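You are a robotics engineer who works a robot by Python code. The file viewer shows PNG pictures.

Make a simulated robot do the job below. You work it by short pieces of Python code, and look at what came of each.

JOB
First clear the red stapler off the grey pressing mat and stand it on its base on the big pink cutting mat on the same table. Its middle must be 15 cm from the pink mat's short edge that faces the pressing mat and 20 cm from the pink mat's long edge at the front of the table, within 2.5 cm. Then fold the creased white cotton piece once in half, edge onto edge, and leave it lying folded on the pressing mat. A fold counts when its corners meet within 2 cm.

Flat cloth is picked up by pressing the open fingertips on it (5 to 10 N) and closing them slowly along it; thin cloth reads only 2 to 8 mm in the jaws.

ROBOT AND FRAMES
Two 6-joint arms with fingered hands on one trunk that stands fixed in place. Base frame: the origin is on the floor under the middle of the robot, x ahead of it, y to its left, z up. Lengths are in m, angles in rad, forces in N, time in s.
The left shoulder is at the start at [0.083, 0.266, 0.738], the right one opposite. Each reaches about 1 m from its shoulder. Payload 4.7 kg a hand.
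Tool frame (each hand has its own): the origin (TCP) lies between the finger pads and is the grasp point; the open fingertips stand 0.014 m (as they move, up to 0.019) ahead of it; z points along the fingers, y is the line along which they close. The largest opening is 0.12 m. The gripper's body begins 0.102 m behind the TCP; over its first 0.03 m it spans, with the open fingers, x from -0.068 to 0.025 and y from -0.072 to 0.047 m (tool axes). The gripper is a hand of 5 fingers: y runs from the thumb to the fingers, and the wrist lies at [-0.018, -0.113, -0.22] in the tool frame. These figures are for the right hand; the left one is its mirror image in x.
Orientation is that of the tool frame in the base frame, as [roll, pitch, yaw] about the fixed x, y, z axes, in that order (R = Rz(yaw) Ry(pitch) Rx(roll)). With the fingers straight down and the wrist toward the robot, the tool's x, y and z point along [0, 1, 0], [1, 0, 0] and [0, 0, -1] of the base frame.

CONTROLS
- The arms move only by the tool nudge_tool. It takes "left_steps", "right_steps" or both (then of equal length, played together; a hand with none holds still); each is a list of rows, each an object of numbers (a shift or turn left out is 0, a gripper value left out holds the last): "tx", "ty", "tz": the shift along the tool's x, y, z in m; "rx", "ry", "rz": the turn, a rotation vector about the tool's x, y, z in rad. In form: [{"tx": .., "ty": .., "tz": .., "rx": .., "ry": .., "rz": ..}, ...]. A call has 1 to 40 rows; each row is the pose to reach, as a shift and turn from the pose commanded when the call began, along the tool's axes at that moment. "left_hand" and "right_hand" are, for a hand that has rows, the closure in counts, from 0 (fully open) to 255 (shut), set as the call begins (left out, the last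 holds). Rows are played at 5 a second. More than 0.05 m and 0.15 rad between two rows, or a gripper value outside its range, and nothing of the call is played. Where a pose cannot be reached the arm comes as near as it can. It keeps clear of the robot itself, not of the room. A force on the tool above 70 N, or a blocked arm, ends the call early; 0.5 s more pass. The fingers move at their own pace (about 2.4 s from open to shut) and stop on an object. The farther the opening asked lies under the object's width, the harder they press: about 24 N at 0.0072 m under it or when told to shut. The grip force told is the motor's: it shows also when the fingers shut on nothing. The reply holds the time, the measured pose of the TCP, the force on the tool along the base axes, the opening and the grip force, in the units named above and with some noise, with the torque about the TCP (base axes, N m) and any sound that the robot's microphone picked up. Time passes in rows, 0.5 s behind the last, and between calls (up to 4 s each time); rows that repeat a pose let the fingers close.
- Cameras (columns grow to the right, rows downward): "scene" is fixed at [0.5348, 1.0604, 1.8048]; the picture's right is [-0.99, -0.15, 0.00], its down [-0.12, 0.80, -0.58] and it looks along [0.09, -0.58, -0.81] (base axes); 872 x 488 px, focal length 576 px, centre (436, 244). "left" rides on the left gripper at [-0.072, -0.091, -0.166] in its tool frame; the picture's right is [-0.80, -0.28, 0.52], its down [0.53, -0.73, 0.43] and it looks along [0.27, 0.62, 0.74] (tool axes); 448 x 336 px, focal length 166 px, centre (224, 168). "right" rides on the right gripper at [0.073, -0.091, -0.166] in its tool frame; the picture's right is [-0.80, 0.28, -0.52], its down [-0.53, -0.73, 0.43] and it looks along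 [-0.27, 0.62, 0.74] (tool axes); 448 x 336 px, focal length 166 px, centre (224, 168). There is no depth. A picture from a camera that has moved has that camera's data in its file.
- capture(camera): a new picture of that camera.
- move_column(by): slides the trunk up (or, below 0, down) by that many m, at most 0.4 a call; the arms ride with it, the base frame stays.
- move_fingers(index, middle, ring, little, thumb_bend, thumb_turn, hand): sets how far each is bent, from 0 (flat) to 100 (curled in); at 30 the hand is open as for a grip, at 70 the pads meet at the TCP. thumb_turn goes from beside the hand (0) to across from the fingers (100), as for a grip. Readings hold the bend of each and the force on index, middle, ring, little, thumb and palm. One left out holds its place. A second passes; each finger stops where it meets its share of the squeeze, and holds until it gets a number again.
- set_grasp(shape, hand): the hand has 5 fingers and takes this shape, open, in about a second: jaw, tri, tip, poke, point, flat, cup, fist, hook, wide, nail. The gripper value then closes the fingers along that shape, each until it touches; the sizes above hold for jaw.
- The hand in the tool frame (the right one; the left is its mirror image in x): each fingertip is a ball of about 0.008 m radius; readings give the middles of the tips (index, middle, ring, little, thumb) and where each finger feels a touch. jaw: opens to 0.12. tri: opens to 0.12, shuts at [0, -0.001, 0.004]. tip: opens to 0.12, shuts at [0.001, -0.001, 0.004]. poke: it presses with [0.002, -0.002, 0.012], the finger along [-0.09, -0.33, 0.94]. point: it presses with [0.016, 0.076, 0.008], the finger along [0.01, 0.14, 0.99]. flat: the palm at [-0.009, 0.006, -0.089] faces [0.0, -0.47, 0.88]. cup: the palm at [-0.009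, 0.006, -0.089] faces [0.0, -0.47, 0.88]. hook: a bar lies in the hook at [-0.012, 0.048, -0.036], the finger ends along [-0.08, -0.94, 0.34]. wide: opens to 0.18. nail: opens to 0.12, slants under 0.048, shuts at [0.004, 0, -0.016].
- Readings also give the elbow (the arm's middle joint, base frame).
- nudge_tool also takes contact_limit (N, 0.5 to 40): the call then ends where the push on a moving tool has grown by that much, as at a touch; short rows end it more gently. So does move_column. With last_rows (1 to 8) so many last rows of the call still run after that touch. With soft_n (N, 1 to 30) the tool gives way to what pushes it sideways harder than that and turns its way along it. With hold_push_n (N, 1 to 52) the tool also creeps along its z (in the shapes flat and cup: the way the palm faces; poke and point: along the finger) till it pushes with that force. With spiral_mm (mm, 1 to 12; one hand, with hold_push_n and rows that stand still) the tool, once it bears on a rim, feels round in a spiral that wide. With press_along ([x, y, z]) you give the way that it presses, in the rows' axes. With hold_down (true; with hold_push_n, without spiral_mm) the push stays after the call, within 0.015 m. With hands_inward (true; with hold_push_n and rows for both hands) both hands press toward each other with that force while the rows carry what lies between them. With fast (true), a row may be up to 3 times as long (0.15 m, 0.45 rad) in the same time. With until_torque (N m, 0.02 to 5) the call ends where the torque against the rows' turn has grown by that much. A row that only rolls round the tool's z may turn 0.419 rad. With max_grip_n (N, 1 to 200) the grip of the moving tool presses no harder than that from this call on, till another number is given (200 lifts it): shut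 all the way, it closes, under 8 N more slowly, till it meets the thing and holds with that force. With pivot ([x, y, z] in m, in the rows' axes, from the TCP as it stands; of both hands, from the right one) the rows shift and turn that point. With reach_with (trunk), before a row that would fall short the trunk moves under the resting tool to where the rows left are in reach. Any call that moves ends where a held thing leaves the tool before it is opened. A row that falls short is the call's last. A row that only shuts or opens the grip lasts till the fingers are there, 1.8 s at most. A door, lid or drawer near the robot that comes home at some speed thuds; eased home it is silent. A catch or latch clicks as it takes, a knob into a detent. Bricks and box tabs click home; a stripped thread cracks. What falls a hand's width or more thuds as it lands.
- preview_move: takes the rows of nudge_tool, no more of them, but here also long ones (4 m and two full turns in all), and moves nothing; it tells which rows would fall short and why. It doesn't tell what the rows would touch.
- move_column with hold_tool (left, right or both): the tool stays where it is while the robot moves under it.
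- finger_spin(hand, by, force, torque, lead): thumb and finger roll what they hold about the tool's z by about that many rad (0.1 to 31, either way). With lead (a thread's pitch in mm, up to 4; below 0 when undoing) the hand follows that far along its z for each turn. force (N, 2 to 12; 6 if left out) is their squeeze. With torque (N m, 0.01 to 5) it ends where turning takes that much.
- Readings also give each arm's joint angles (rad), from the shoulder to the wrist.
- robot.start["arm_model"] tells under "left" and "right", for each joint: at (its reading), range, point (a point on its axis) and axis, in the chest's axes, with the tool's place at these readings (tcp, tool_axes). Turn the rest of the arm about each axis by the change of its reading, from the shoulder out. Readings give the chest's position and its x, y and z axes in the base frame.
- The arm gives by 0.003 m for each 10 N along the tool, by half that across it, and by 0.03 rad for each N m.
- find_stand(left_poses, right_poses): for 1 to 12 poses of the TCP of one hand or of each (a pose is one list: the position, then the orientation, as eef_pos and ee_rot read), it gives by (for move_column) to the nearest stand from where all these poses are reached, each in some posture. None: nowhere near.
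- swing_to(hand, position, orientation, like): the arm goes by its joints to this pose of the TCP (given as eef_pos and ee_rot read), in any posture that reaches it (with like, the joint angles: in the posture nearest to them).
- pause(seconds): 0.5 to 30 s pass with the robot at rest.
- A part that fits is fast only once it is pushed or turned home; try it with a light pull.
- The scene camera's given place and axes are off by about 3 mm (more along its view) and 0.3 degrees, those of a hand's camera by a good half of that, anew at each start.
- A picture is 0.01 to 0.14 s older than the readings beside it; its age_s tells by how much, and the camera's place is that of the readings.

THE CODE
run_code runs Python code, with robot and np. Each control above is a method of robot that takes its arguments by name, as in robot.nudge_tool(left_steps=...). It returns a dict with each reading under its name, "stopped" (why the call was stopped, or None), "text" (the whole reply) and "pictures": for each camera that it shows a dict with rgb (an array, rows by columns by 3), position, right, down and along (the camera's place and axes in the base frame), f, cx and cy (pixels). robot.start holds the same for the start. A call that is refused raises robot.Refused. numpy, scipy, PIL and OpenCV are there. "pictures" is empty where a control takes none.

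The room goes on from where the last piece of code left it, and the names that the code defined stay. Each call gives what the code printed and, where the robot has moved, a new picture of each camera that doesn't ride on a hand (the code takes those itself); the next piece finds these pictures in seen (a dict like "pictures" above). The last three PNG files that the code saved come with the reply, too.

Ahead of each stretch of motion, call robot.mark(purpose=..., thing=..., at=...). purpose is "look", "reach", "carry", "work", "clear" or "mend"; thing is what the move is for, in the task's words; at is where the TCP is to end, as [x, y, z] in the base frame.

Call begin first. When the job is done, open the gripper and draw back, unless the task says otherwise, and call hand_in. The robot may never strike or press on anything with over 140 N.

Request:
begin()

```text
The code runs in /workdir/runs/start0.
t: 0.0
left_eef_pos: [0.3422, 0.4842, 1.0278]
left_ee_rot: [-3.139, 0.0, 1.571]
left_ft_force: [-0.4, -0.3, -0.6]
left_wrist_torque: [-0.01, 0.01, 0.0]
left_opening: 0.1195
left_finger_force: 0.0
left_shape: jaw
left_bend: [30.0, 30.0, 30.0, 30.0, 30.0, 97.0]
left_finger forces: [0.1, 0.1, 0.0, 0.1, 0.0, 0.0]
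left_fingertips: [[-0.0068, 0.0681, 0.0044], [0.0132, 0.0677, 0.005], [0.0332, 0.0694, 0.0003], [0.0506, 0.0677, -0.0216], [-0.0001, -0.0691, 0.0039]]
left_joint angles: [0.62, 2.478, 0.0, 1.585, 2.416, -1.511, 0.18]
left_elbow: [-0.032, 0.5353, 1.0514]
right_eef_pos: [0.7087, 0.0177, 1.0272]
right_ee_rot: [-3.141, 0.002, 1.57]
right_ft_force: [-0.5, 0.6, -0.1]
right_wrist_torque: [0.05, 0.03, 0.0]
right_opening: 0.1199
right_finger_force: 0.0
right_shape: jaw
right_bend: [30.0, 30.0, 30.0, 30.0, 30.0, 97.0]
right_finger forces: [0.0, 0.0, 0.0, 0.1, 0.1, 0.1]
right_fingertips: [[0.0068, 0.0678, 0.0042], [-0.0129, 0.0678, 0.0048], [-0.0327, 0.0693, 0.0001], [-0.0516, 0.0672, -0.0224], [-0.0001, -0.0687, 0.0039]]
right_joint angles: [2.145, 0.161, 0.0, 0.557, 0.244, -1.988, 0.428]
right_elbow: [0.428, -0.1269, 0.9963]
trunk travel left (down, up): [-0.211, 0.729]
chest position: [0.0026, 0.0026, 0.7338]
chest axes: [[1.0, 0.0, -0.003], [0.0, 1.0, -0.0022], [0.003, 0.0022, 1.0]]
at 0 s; pictures: scene
```

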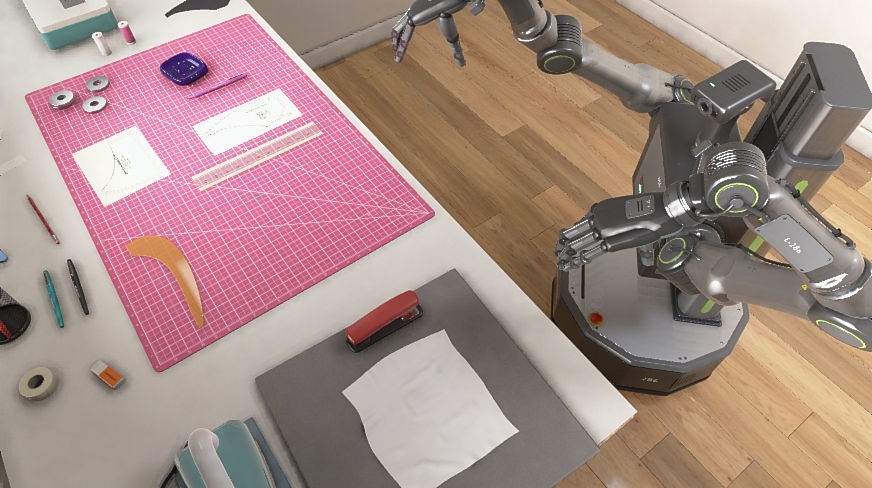

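```python
from PIL import Image
import json
print(robot.start.keys())
print(json.dumps(robot.start['arm_model'], default=str))
P={}
for c in ['scene','left','right']:
    r=robot.capture(camera=c)
    p=r['pictures'][c]
    P[c]=p
    print(c,{k:v for k,v in p.items() if k!='rgb'})
    im=Image.fromarray(p['rgb']); im=im.resize((im.width*2,im.height*2),Image.LANCZOS); im.save(c+'.png')
```

```text
dict_keys(['stopped', 'text', 't', 'left_eef_pos', 'left_ee_rot', 'left_ft_force', 'left_wrist_torque', 'left_opening', 'left_finger_force', 'left_shape', 'left_bend', 'left_finger forces', 'left_fingertips', 'left_joint angles', 'left_elbow', 'right_eef_pos', 'right_ee_rot', 'right_ft_force', 'right_wrist_torque', 'right_opening', 'right_finger_force', 'right_shape', 'right_bend', 'right_finger forces', 'right_fingertips', 'right_joint angles', 'right_elbow', 'trunk travel left (down, up)', 'chest position', 'chest axes', 'pictures', 'arm_model'])
{"left": {"at": [0.61889, 2.47907, 0.0, 1.58389, 2.41571, -1.51198, 0.18047], "range": [[-1.15192, 2.96706], [-0.40143, 2.56563], [0.0, 0.0], [0.03491, 2.51327], [-2.86234, 2.86234], [-2.00713, 2.00713], [-3.00197, 3.00197]], "point": [[0.0678, 0.1897, 0.0009], [0.0808, 0.264, 0.0051], [0.038, 0.3466, 0.0932], [-0.0354, 0.5338, 0.3167], [0.0394, 0.5357, 0.3963], [0.2206, 0.4955, 0.5176], [0.2539, 0.4957, 0.4739]], "axis": [[0.0009, -0.9547, -0.2976], [0.8128, -0.1727, 0.5563], [0.0, 0.0, 0.0], [0.4775, 0.7445, -0.4666], [-0.8171, 0.1811, -0.5472], [-0.1428, -0.9834, -0.1122], [-0.6056, -0.0028, 0.7958]], "slides": [false, false, false, false, false, false, false], "tcp": [0.3351, 0.4784, 0.2978], "tool_axes": [[-0.0001, 1.0, 0.0035], [1.0, 0.0, 0.0047], [0.0047, 0.0035, -1.0]]}, "right": {"at": [2.14518, 0.1604, 0.0, 0.55711, 0.2447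, -1.98828, 0.42848], "range": [[-1.15192, 2.96706], [-0.40143, 2.56563], [0.0, 0.0], [0.03491, 2.51327], [-2.86234, 2.86234], [-2.00713, 2.00713], [-3.00197, 3.00197]], "point": [[0.0678, -0.1929, 0.0001], [0.0865, -0.2583, 0.0329], [0.1928, -0.2211, 0.0939], [0.4232, -0.1262, 0.2621], [0.4958, -0.0886, 0.3346], [0.588, -0.005, 0.518], [0.6213, -0.0049, 0.4743]], "axis": [[-0.0009, -0.956, 0.2934], [0.5456, -0.2463, -0.801], [0.0, 0.0, 0.0], [0.1157, -0.9245, 0.3632], [0.416, 0.3771, 0.8275], [0.3307, -0.9104, 0.2486], [0.6056, 0.0027, -0.7957]], "slides": [false, false, false, false, false, false, false], "tcp": [0.7025, 0.0136, 0.2983], "tool_axes": [[-0.0002, 1.0, 0.0033], [1.0, 0.0002, 0.0048], [0.0048, 0.0033, -1.0]]}}
scene {'position': array([0.5348, 1.0604, 1.8048]), 'right': array([-0.9883, -0.1527,  0.    ]), 'down': array([-0.1239,  0.8021, -0.5841]), 'along': array([ 0.0892, -0.5773, -0.8117]), 'f': 576.0, 'cx': 436.0, 'cy': 244.0, 'age_s': 0.102}
left {'position': array([0.2492, 0.4109, 1.1941]), 'right': array([-0.28 , -0.805, -0.523]), 'down': array([-0.7333,  0.531 , -0.4246]), 'along': array([ 0.6196,  0.2646, -0.739 ]), 'f': 166.4, 'cx': 224.0, 'cy': 168.0, 'age_s': 0.037}
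right {'position': array([0.6185, 0.0905, 1.1935]), 'right': array([ 0.2788, -0.804 ,  0.5253]), 'down': array([-0.7332, -0.5314, -0.4242]), 'along': array([ 0.6202, -0.2669, -0.7377]), 'f': 166.4, 'cx': 224.0, 'cy': 168.0, 'age_s': 0.048}
at 0 s; pictures: scene.png, left.png, right.png
```

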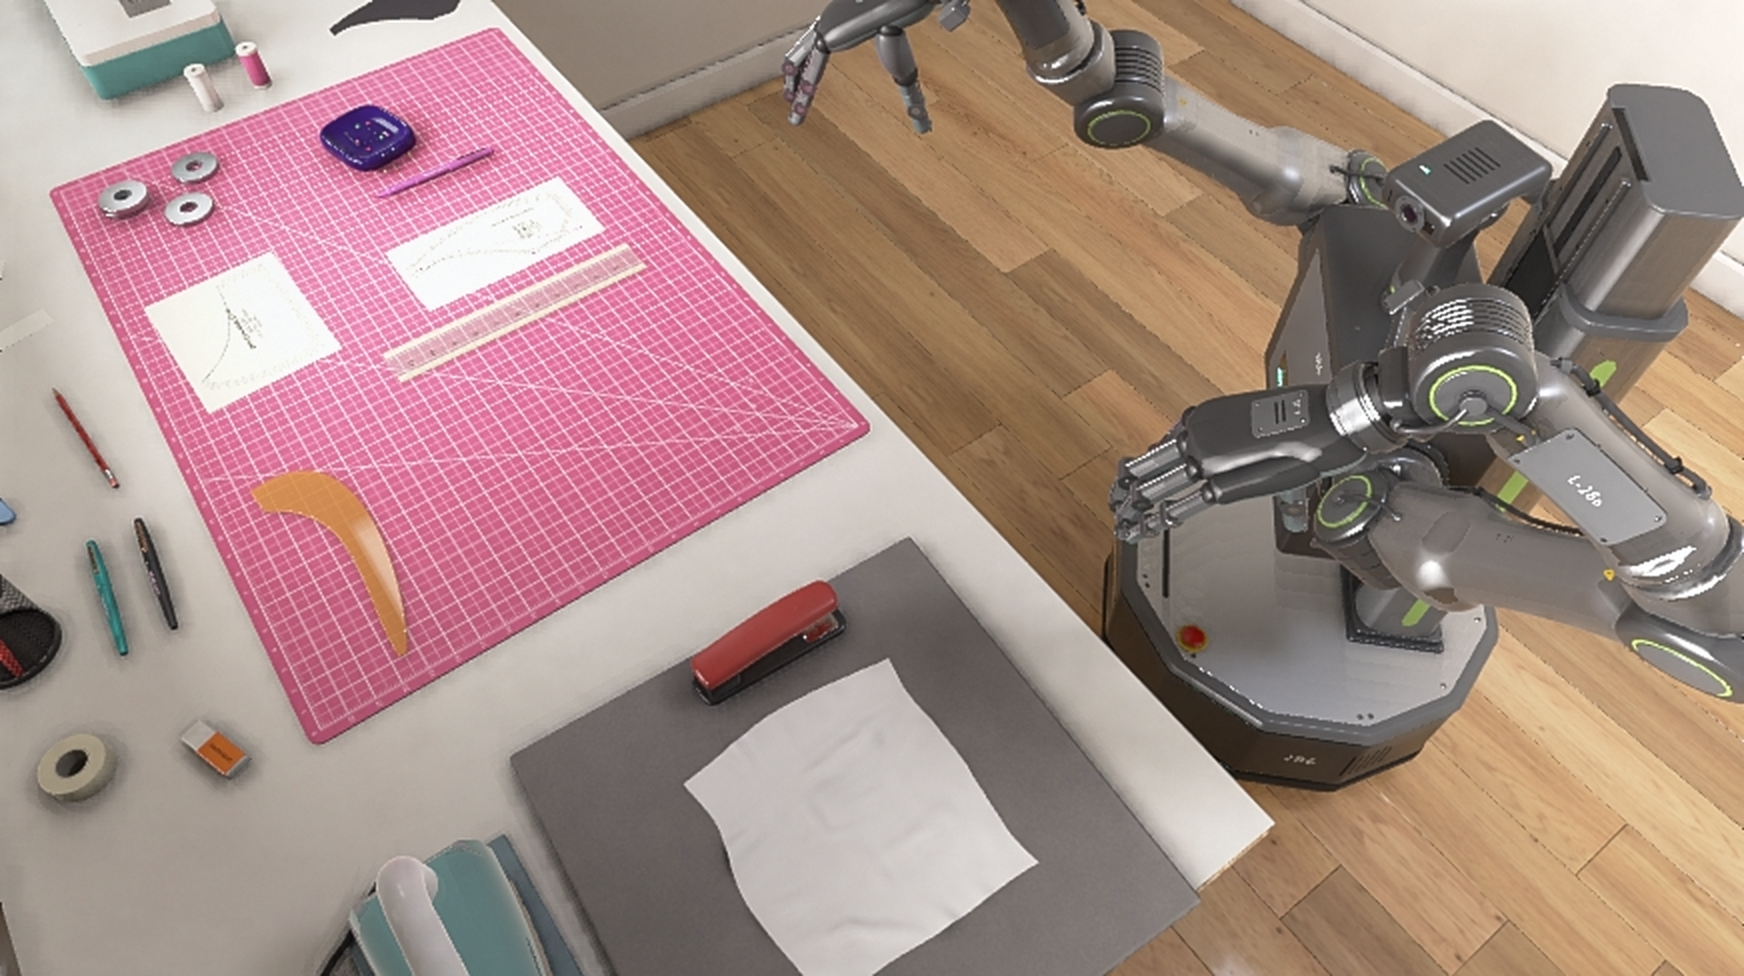

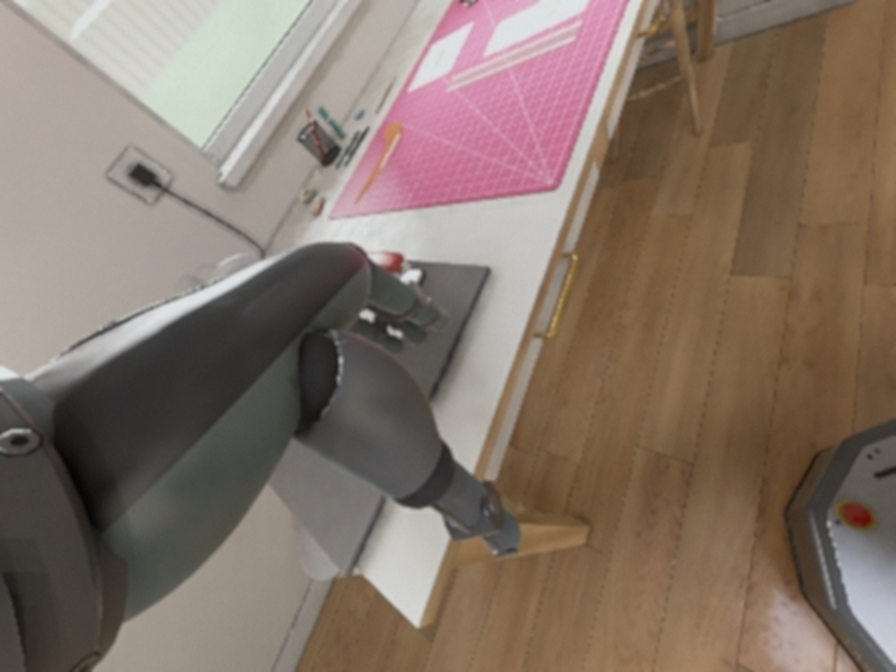

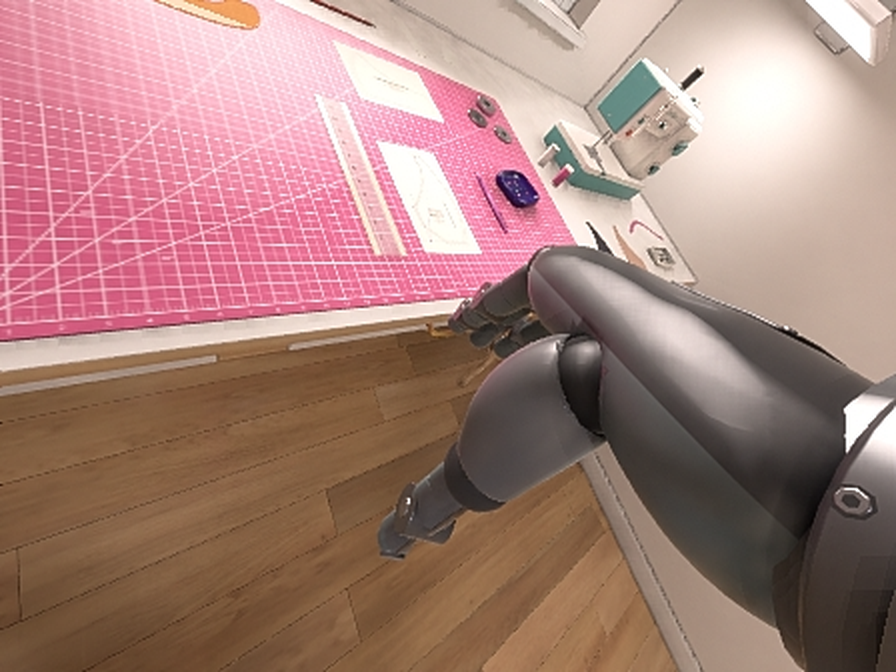

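```python
import cv2
from PIL import ImageDraw
def ray(p,u,v):
    d=p['along']+p['right']*(u-p['cx'])/p['f']+p['down']*(v-p['cy'])/p['f']
    return np.array(p['position'],float),d/np.linalg.norm(d)
def onz(p,u,v,z):
    o,d=ray(p,u,v); return o+d*(z-o[2])/d[2]
def proj(p,X):
    M=np.array([p['right'],p['down'],p['along']]).T
    c=np.linalg.solve(M,(np.array(X,float)-p['position']).T).T
    return np.stack([p['cx']+p['f']*c[...,0]/c[...,2],p['cy']+p['f']*c[...,1]/c[...,2]],-1)
def tri(obs):
    A=np.zeros((3,3));b=np.zeros(3)
    for p,u,v in obs:
        o,d=ray(p,u,v); M=np.eye(3)-np.outer(d,d); A+=M; b+=M@o
    X=np.linalg.solve(A,b)
    return X,[np.round(proj(p,X)-[u,v],1) for p,u,v in obs]
def crop(p,x0,y0,x1,y1,s,name,step=10,pts=None):
    im=Image.fromarray(p['rgb']).crop((x0,y0,x1,y1)).resize(((x1-x0)*s,(y1-y0)*s),Image.BICUBIC)
    d=ImageDraw.Draw(im)
    for x in range((x0//step+1)*step,x1,step):
        d.line([((x-x0)*s,0),((x-x0)*s,8)],fill=(255,255,0)); d.text(((x-x0)*s+2,8),str(x),fill=(0,255,255))
    for y in range((y0//step+1)*step,y1,step):
        d.line([(0,(y-y0)*s),(8,(y-y0)*s)],fill=(255,255,0)); d.text((10,(y-y0)*s-4),str(y),fill=(0,255,255))
    if pts is not None:
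        for q in pts:
            u,v=q; x=(u-x0)*s;y=(v-y0)*s
            d.ellipse([x-3,y-3,x+3,y+3],outline=(0,255,0))
    im.save(name)
# average several captures for less noise
def avgcap(c,n=4):
    ps=[robot.capture(camera=c)['pictures'][c] for i in range(n)]
    p=dict(ps[-1]); p['rgb']=np.mean([q['rgb'].astype(float) for q in ps],0).round().astype(np.uint8)
    for k in ['position','right','down','along']: p[k]=np.mean([q[k] for q in ps],0)
    return p
P={c:avgcap(c) for c in ['scene','left','right']}
crop(P['scene'],240,190,660,488,4,'a.png',20)
crop(P['left'],140,0,330,170,6,'b.png')
crop(P['right'],0,0,300,190,5,'c.png',20)
```

```text
at 0 s; pictures: a.png, b.png, c.png
```

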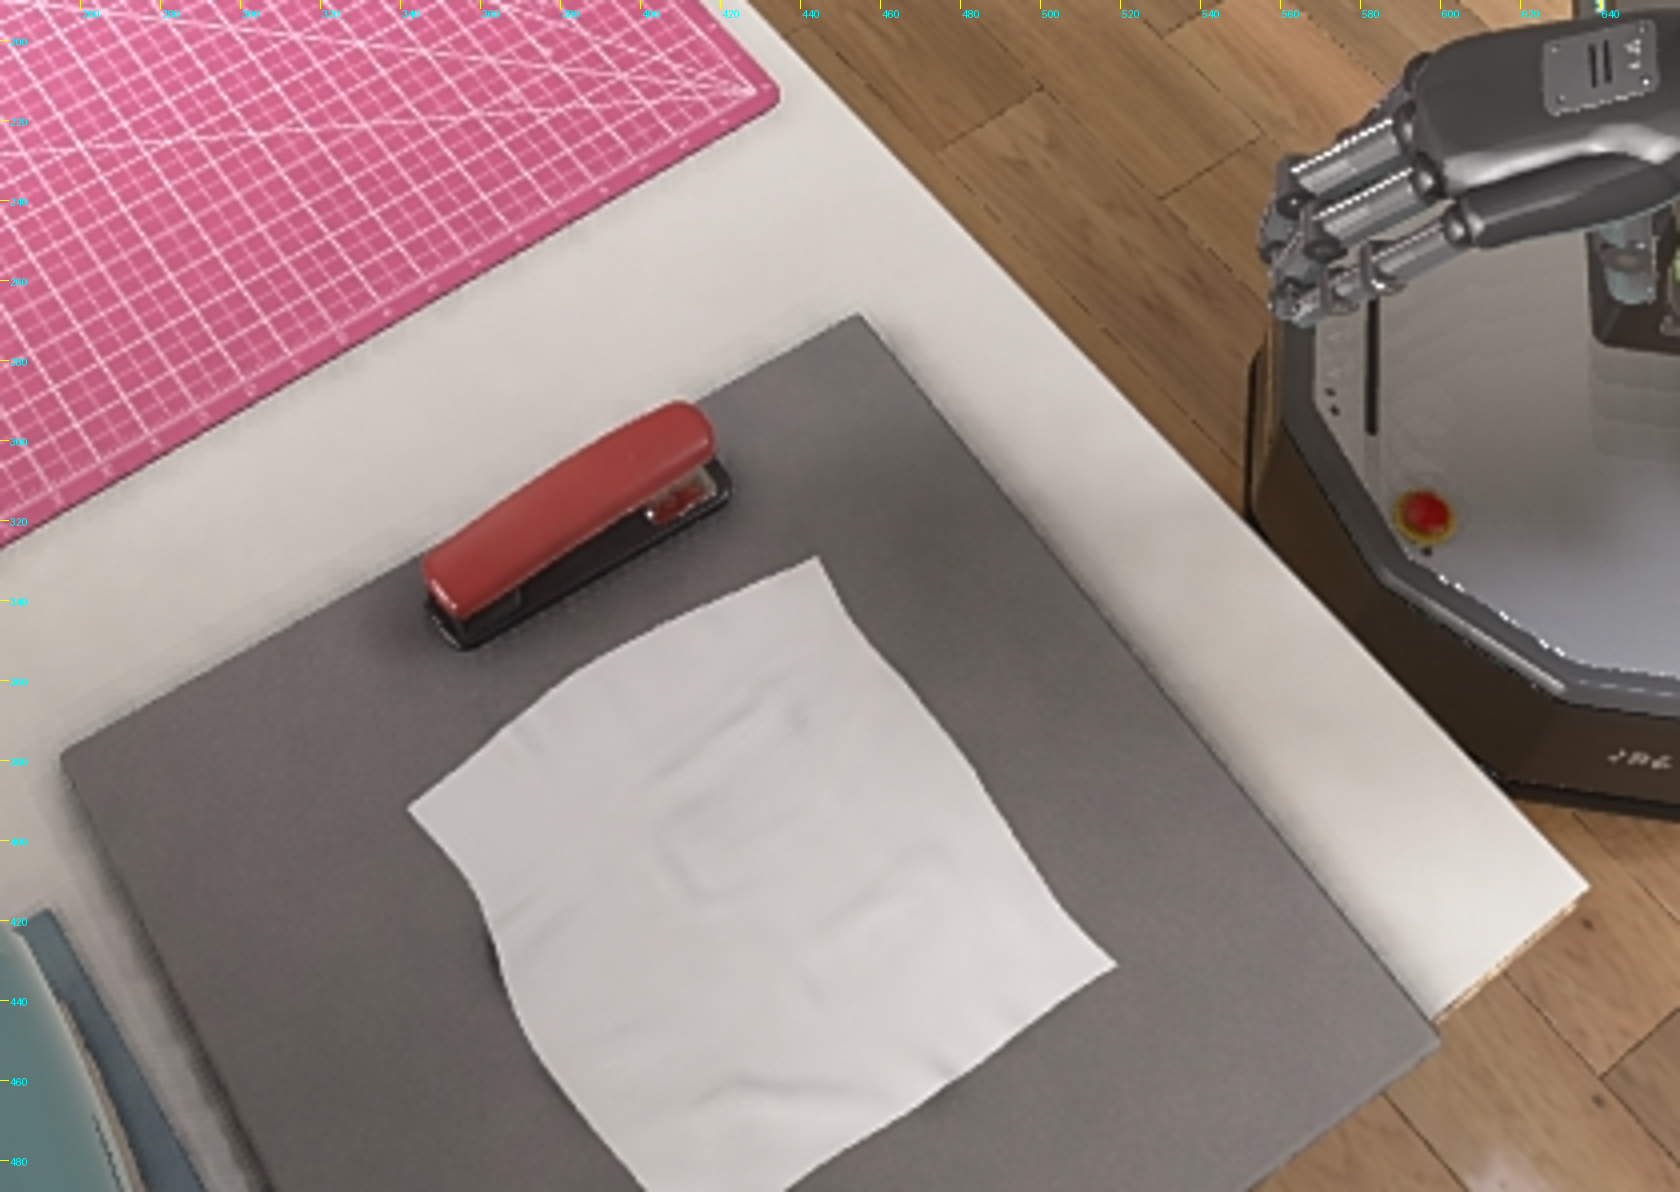

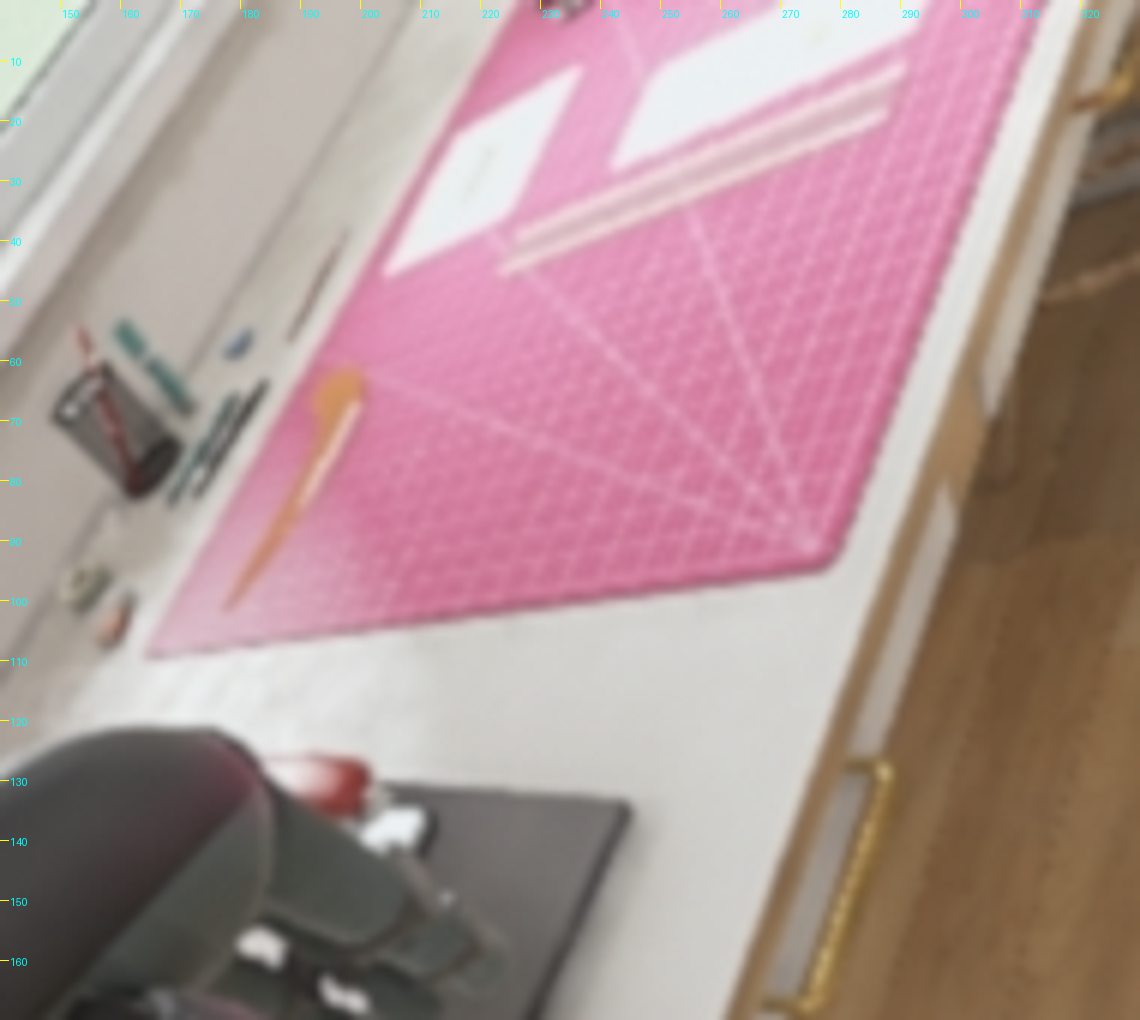

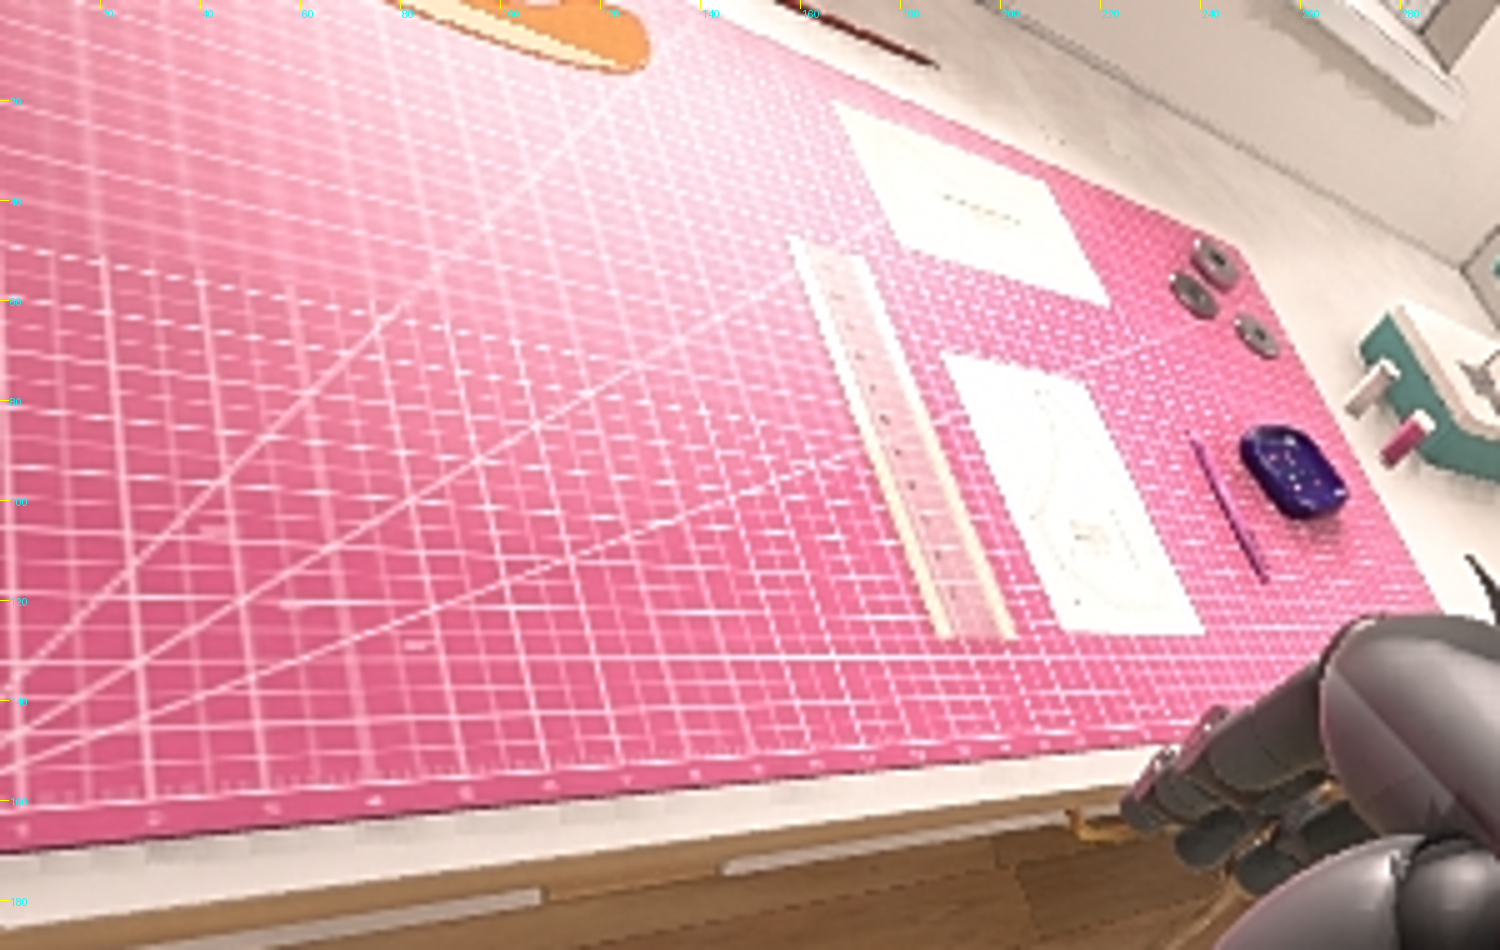

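```python
S,L,Rr=P['scene'],P['left'],P['right']
print('pink near corner',tri([(S,436,214),(L,278.3,95)]))
print('pink far corner',tri([(S,157.5,373),(L,163.5,109.7)]))
print('grey corner',tri([(S,455,268.3),(L,245.3,133.5)]))
print('table corner',tri([(S,637.3,411.5),(L,209,314)]))
print('paper1 a',tri([(S,105,206),(L,204,46.3),(Rr,166.5,20)]))
print('paper1 b',tri([(S,170.5,175),(L,224.5,36),(Rr,180.5,49)]))
print('paper1 c',tri([(S,137,125.5),(L,237,10.5),(Rr,222,61)]))
print('paper2 a',tri([(S,214,155.5),(L,241.5,28.5),(Rr,188.4,70)]))
print('paper2 b',tri([(S,302.5,115.5),(Rr,212.5,126)]))
print('paper2 c',tri([(S,279.5,88),(Rr,241,127)]))
print('ruler',tri([(S,322.5,133),(Rr,188,127.7),(L,287.5,19.5)]))
print('ruler',tri([(S,200.5,191),(Rr,157.6,47),(L,223,45.5)]))
crop(S,0,0,440,390,4,'a.png',20)
crop(S,330,275,440,365,12,'b.png',10)
crop(L,120,200,270,336,7,'c.png',10)
```

```text
pink near corner (array([0.65223233, 0.30217241, 0.84990709]), [array([-0.1, -0.6]), array([-0.1,  0.5])])
pink far corner (array([1.08294041, 0.72998548, 0.85096906]), [array([-0.6, -1.6]), array([-0. ,  0.6])])
grey corner (array([0.59405631, 0.43629704, 0.85587902]), [array([-0.4, -0.8]), array([-0.1,  0.6])])
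table corner (array([0.24968219, 0.67266392, 0.84714653]), [array([0., 0.]), array([ 0., -0.])])
paper1 a (array([1.35327778, 0.3903089 , 0.85432383]), [array([ 0.5, -1.2]), array([-0.6,  0.7]), array([0.5, 0.6])])
paper1 b (array([1.25479777, 0.28164332, 0.85355302]), [array([ 0. , -1.9]), array([-0.4,  1.1]), array([0.2, 0.3])])
paper1 c (array([1.39514348, 0.14854694, 0.85745878]), [array([ 0.5, -1. ]), array([-0.6,  1. ]), array([0.4, 0.3])])
paper2 a (array([1.17902382, 0.21134939, 0.85453058]), [array([ 0.6, -1.4]), array([-0.8,  1.2]), array([0.6, 0.5])])
paper2 b (array([1.01930654, 0.05147877, 0.85220482]), [array([-0.2, -0.4]), array([-0.3,  0.2])])
paper2 c (array([ 1.10527567, -0.03733389,  0.85278947]), [array([-0.1, -0.2]), array([-0.1,  0.1])])
ruler (array([0.95175787, 0.10455046, 0.85596539]), [array([ 0.7, -1. ]), array([0.8, 0.3]), array([-1. ,  1.3])])
ruler (array([1.16642355, 0.31994331, 0.85772515]), [array([ 0.4, -1.7]), array([0.6, 0.4]), array([-0.6,  1.2])])
at 0 s; pictures: a.png, b.png, c.png
```

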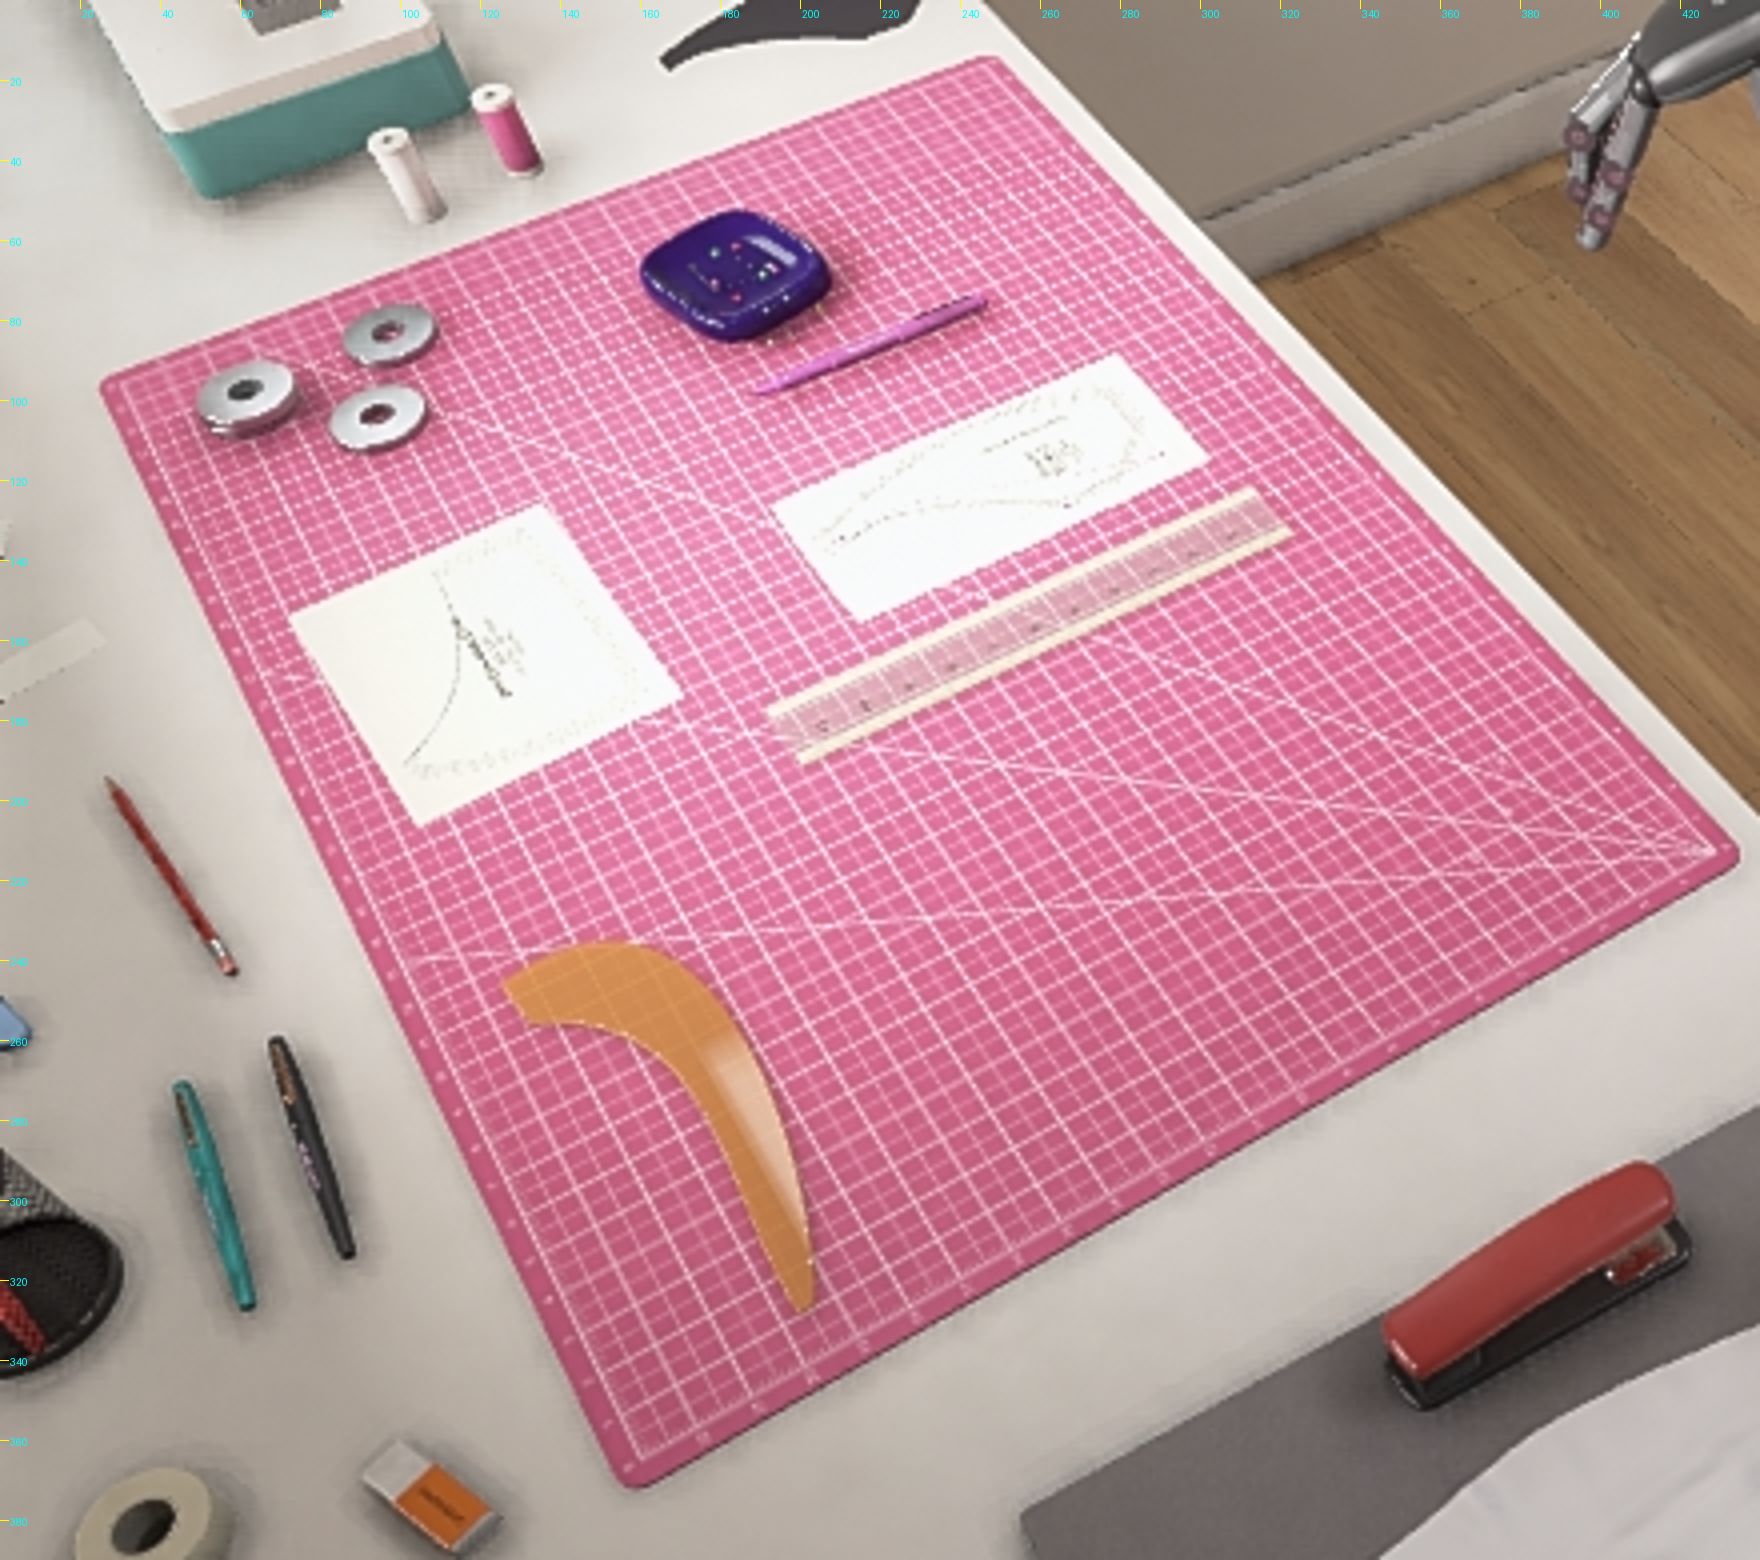

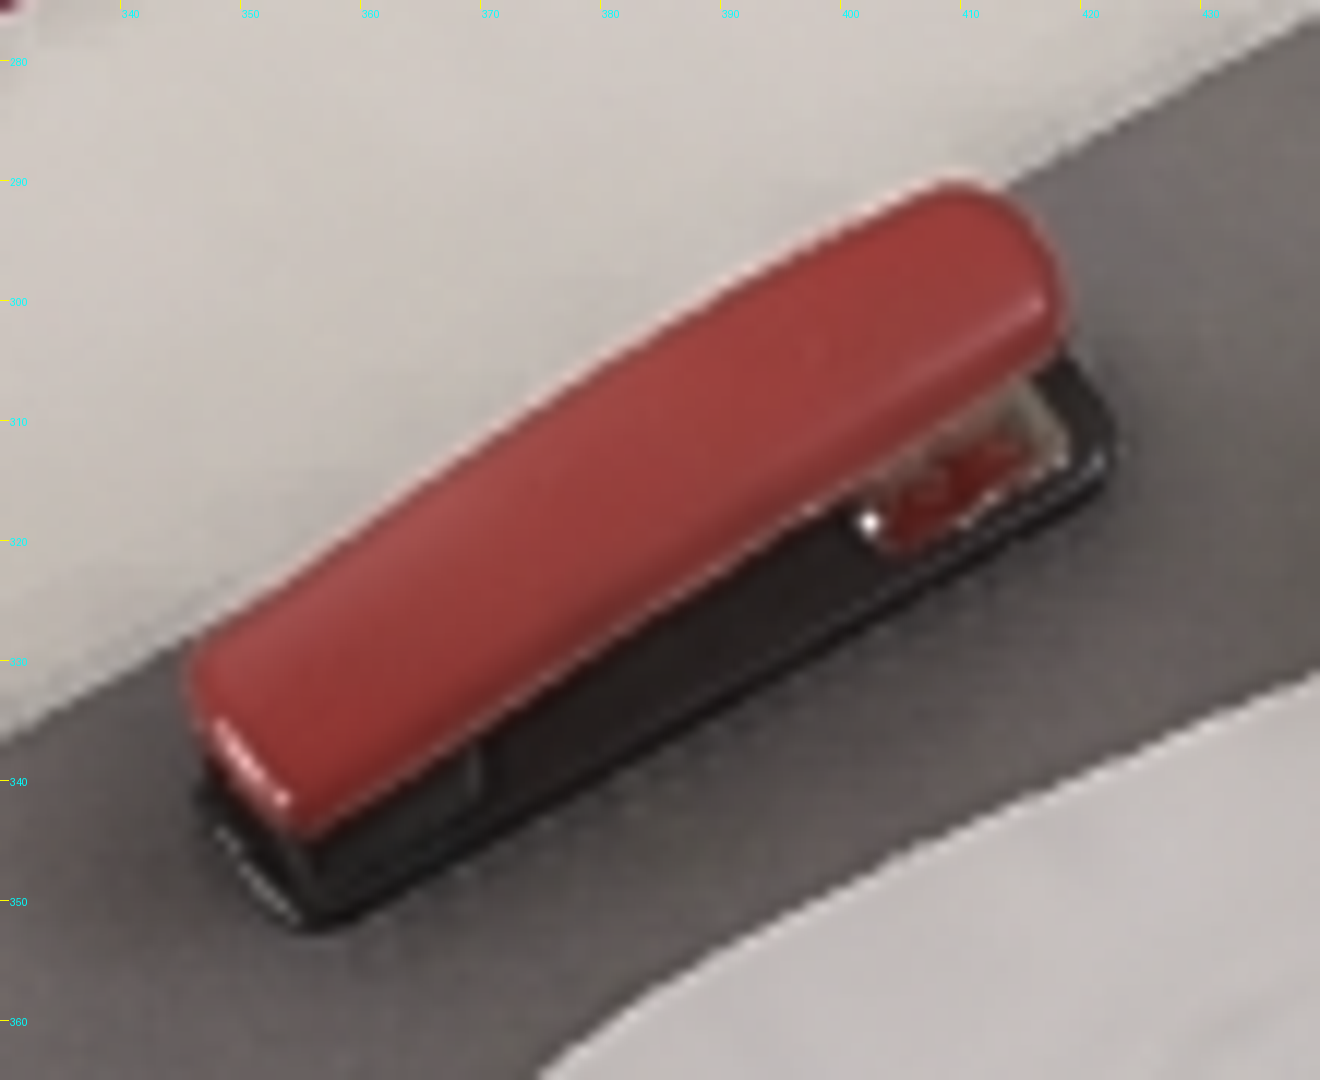

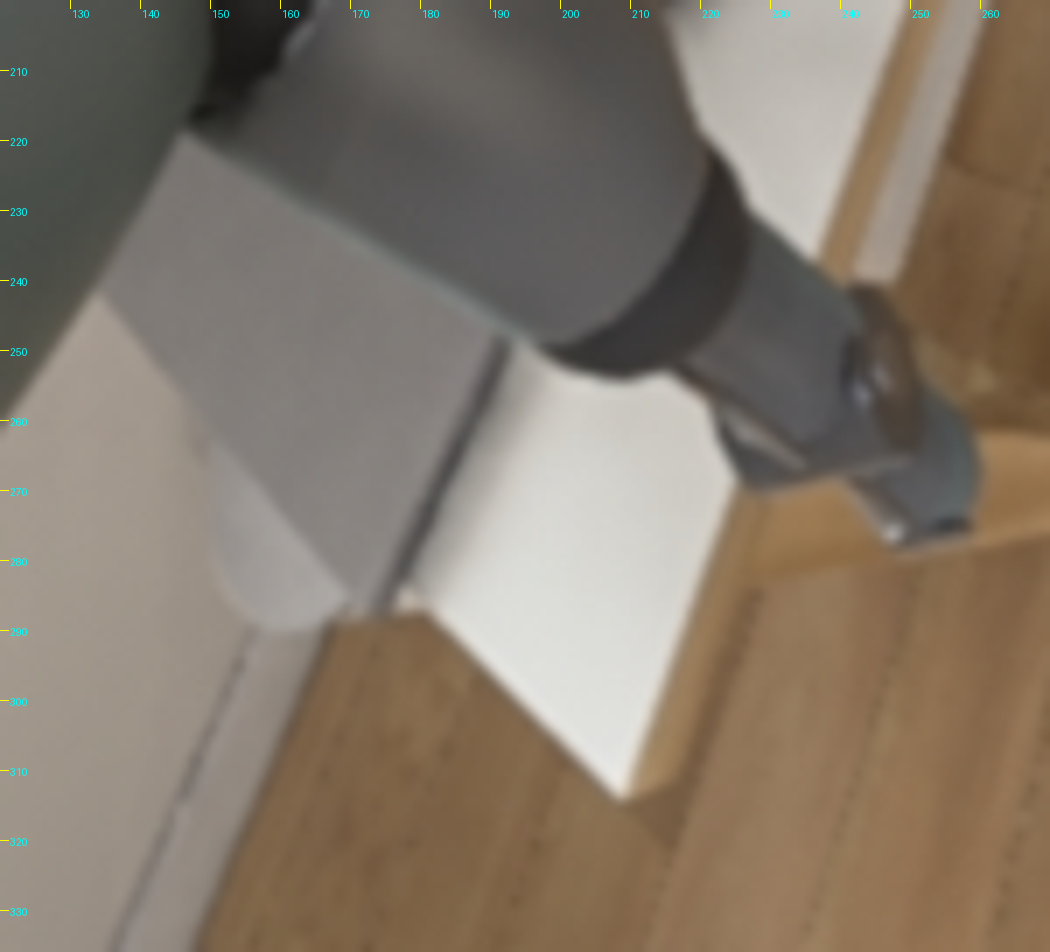

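```python
def topview(p,z,x0,x1,y0,y1,res=0.001,name='top.png',pts=None,grid=0.05):
    # image: up = +x, left = +y
    xs=np.arange(x1,x0,-res); ys=np.arange(y1,y0,-res)
    X,Y=np.meshgrid(xs,ys,indexing='ij')
    W=np.stack([X,Y,np.full_like(X,z)],-1).reshape(-1,3)
    uv=proj(p,W).reshape(X.shape+(2,)).astype(np.float32)
    dep=((W-p['position'])@p['along']).reshape(X.shape)
    img=cv2.remap(p['rgb'],uv[...,0]-0.5,uv[...,1]-0.5,cv2.INTER_CUBIC)
    img[dep<=0]=0
    im=Image.fromarray(img); d=ImageDraw.Draw(im)
    for x in np.arange(np.ceil(x0/grid)*grid,x1,grid):
        r=(x1-x)/res; d.line([(0,r),(12,r)],fill=(255,255,0)); d.text((14,r-5),'%.2f'%x,fill=(0,255,255))
        for y in np.arange(np.ceil(y0/grid)*grid,y1,grid):
            c=(y1-y)/res; d.line([(c-2,r),(c+2,r)],fill=(0,200,255)); d.line([(c,r-2),(c,r+2)],fill=(0,200,255))
    for y in np.arange(np.ceil(y0/grid)*grid,y1,grid):
        c=(y1-y)/res; d.line([(c,0),(c,12)],fill=(255,255,0)); d.text((c+2,12),'%.2f'%y,fill=(0,255,255))
    if pts is not None:
        for q in pts:
            r=(x1-q[0])/res;c=(y1-q[1])/res; d.ellipse([c-4,r-4,c+4,r+4],outline=(0,255,0))
    if name: im.save(name)
    return img
zp=0.853; zg=0.860
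A=onz(S,436.3,214,zp);B=onz(S,157.3,373,zp);C=onz(S,249,13,zp);D=onz(S,24,94.5,zp)
print(A,B,C,D,np.linalg.norm(A-B),np.linalg.norm(A-C),np.linalg.norm(D-B),np.linalg.norm(D-C))
es=(B-A)/np.linalg.norm(B-A); el=(C-A)/np.linalg.norm(C-A); print(es,el,es@el)
T=A+0.2*es+0.15*el; print('target',T)
for n,uv in dict(c1=(444.6,329),c2=(342,392),c3=(519.3,431)).items(): print(n,onz(S,*uv,zg))
for n,uv in dict(g1=(455,268.3),g2=(255,378.5),g3=(600,450.5)).items(): print(n,onz(S,*uv,zg))
print(onz(S,355,353.5,zg),onz(S,424.5,314,zg),onz(S,345.3,341,zg))
topview(S,zg,0.2,1.2,0.1,1.1,0.0008,'top.png',[T])
```

```text
[0.6507033  0.30610744 0.853     ] [1.07976138 0.73343155 0.853     ] [ 1.29258437 -0.33964801  0.853     ] [1.72908484 0.08529391 0.853     ] 0.6055548872535763 0.9105006403075206 0.9174439233154861 0.609186587731957
[0.70853706 0.70567361 0.        ] [ 0.70497597 -0.70923119  0.        ] -0.0009841367980384349
target [0.89815711 0.34085749 0.853     ]
c1 [0.59389401 0.57509241 0.86      ]
c2 [0.74958917 0.72022895 0.86      ]
c3 [0.44615344 0.74055776 0.86      ]
g1 [0.59283491 0.44077137 0.86      ]
g2 [0.90434067 0.71956714 0.86      ]
g3 [0.31587114 0.75208173 0.86      ]
[0.74431782 0.64741315 0.86      ] [0.63528045 0.55007494 0.86      ] [0.767306   0.62625947 0.86      ]
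at 0 s; pictures: top.png
```

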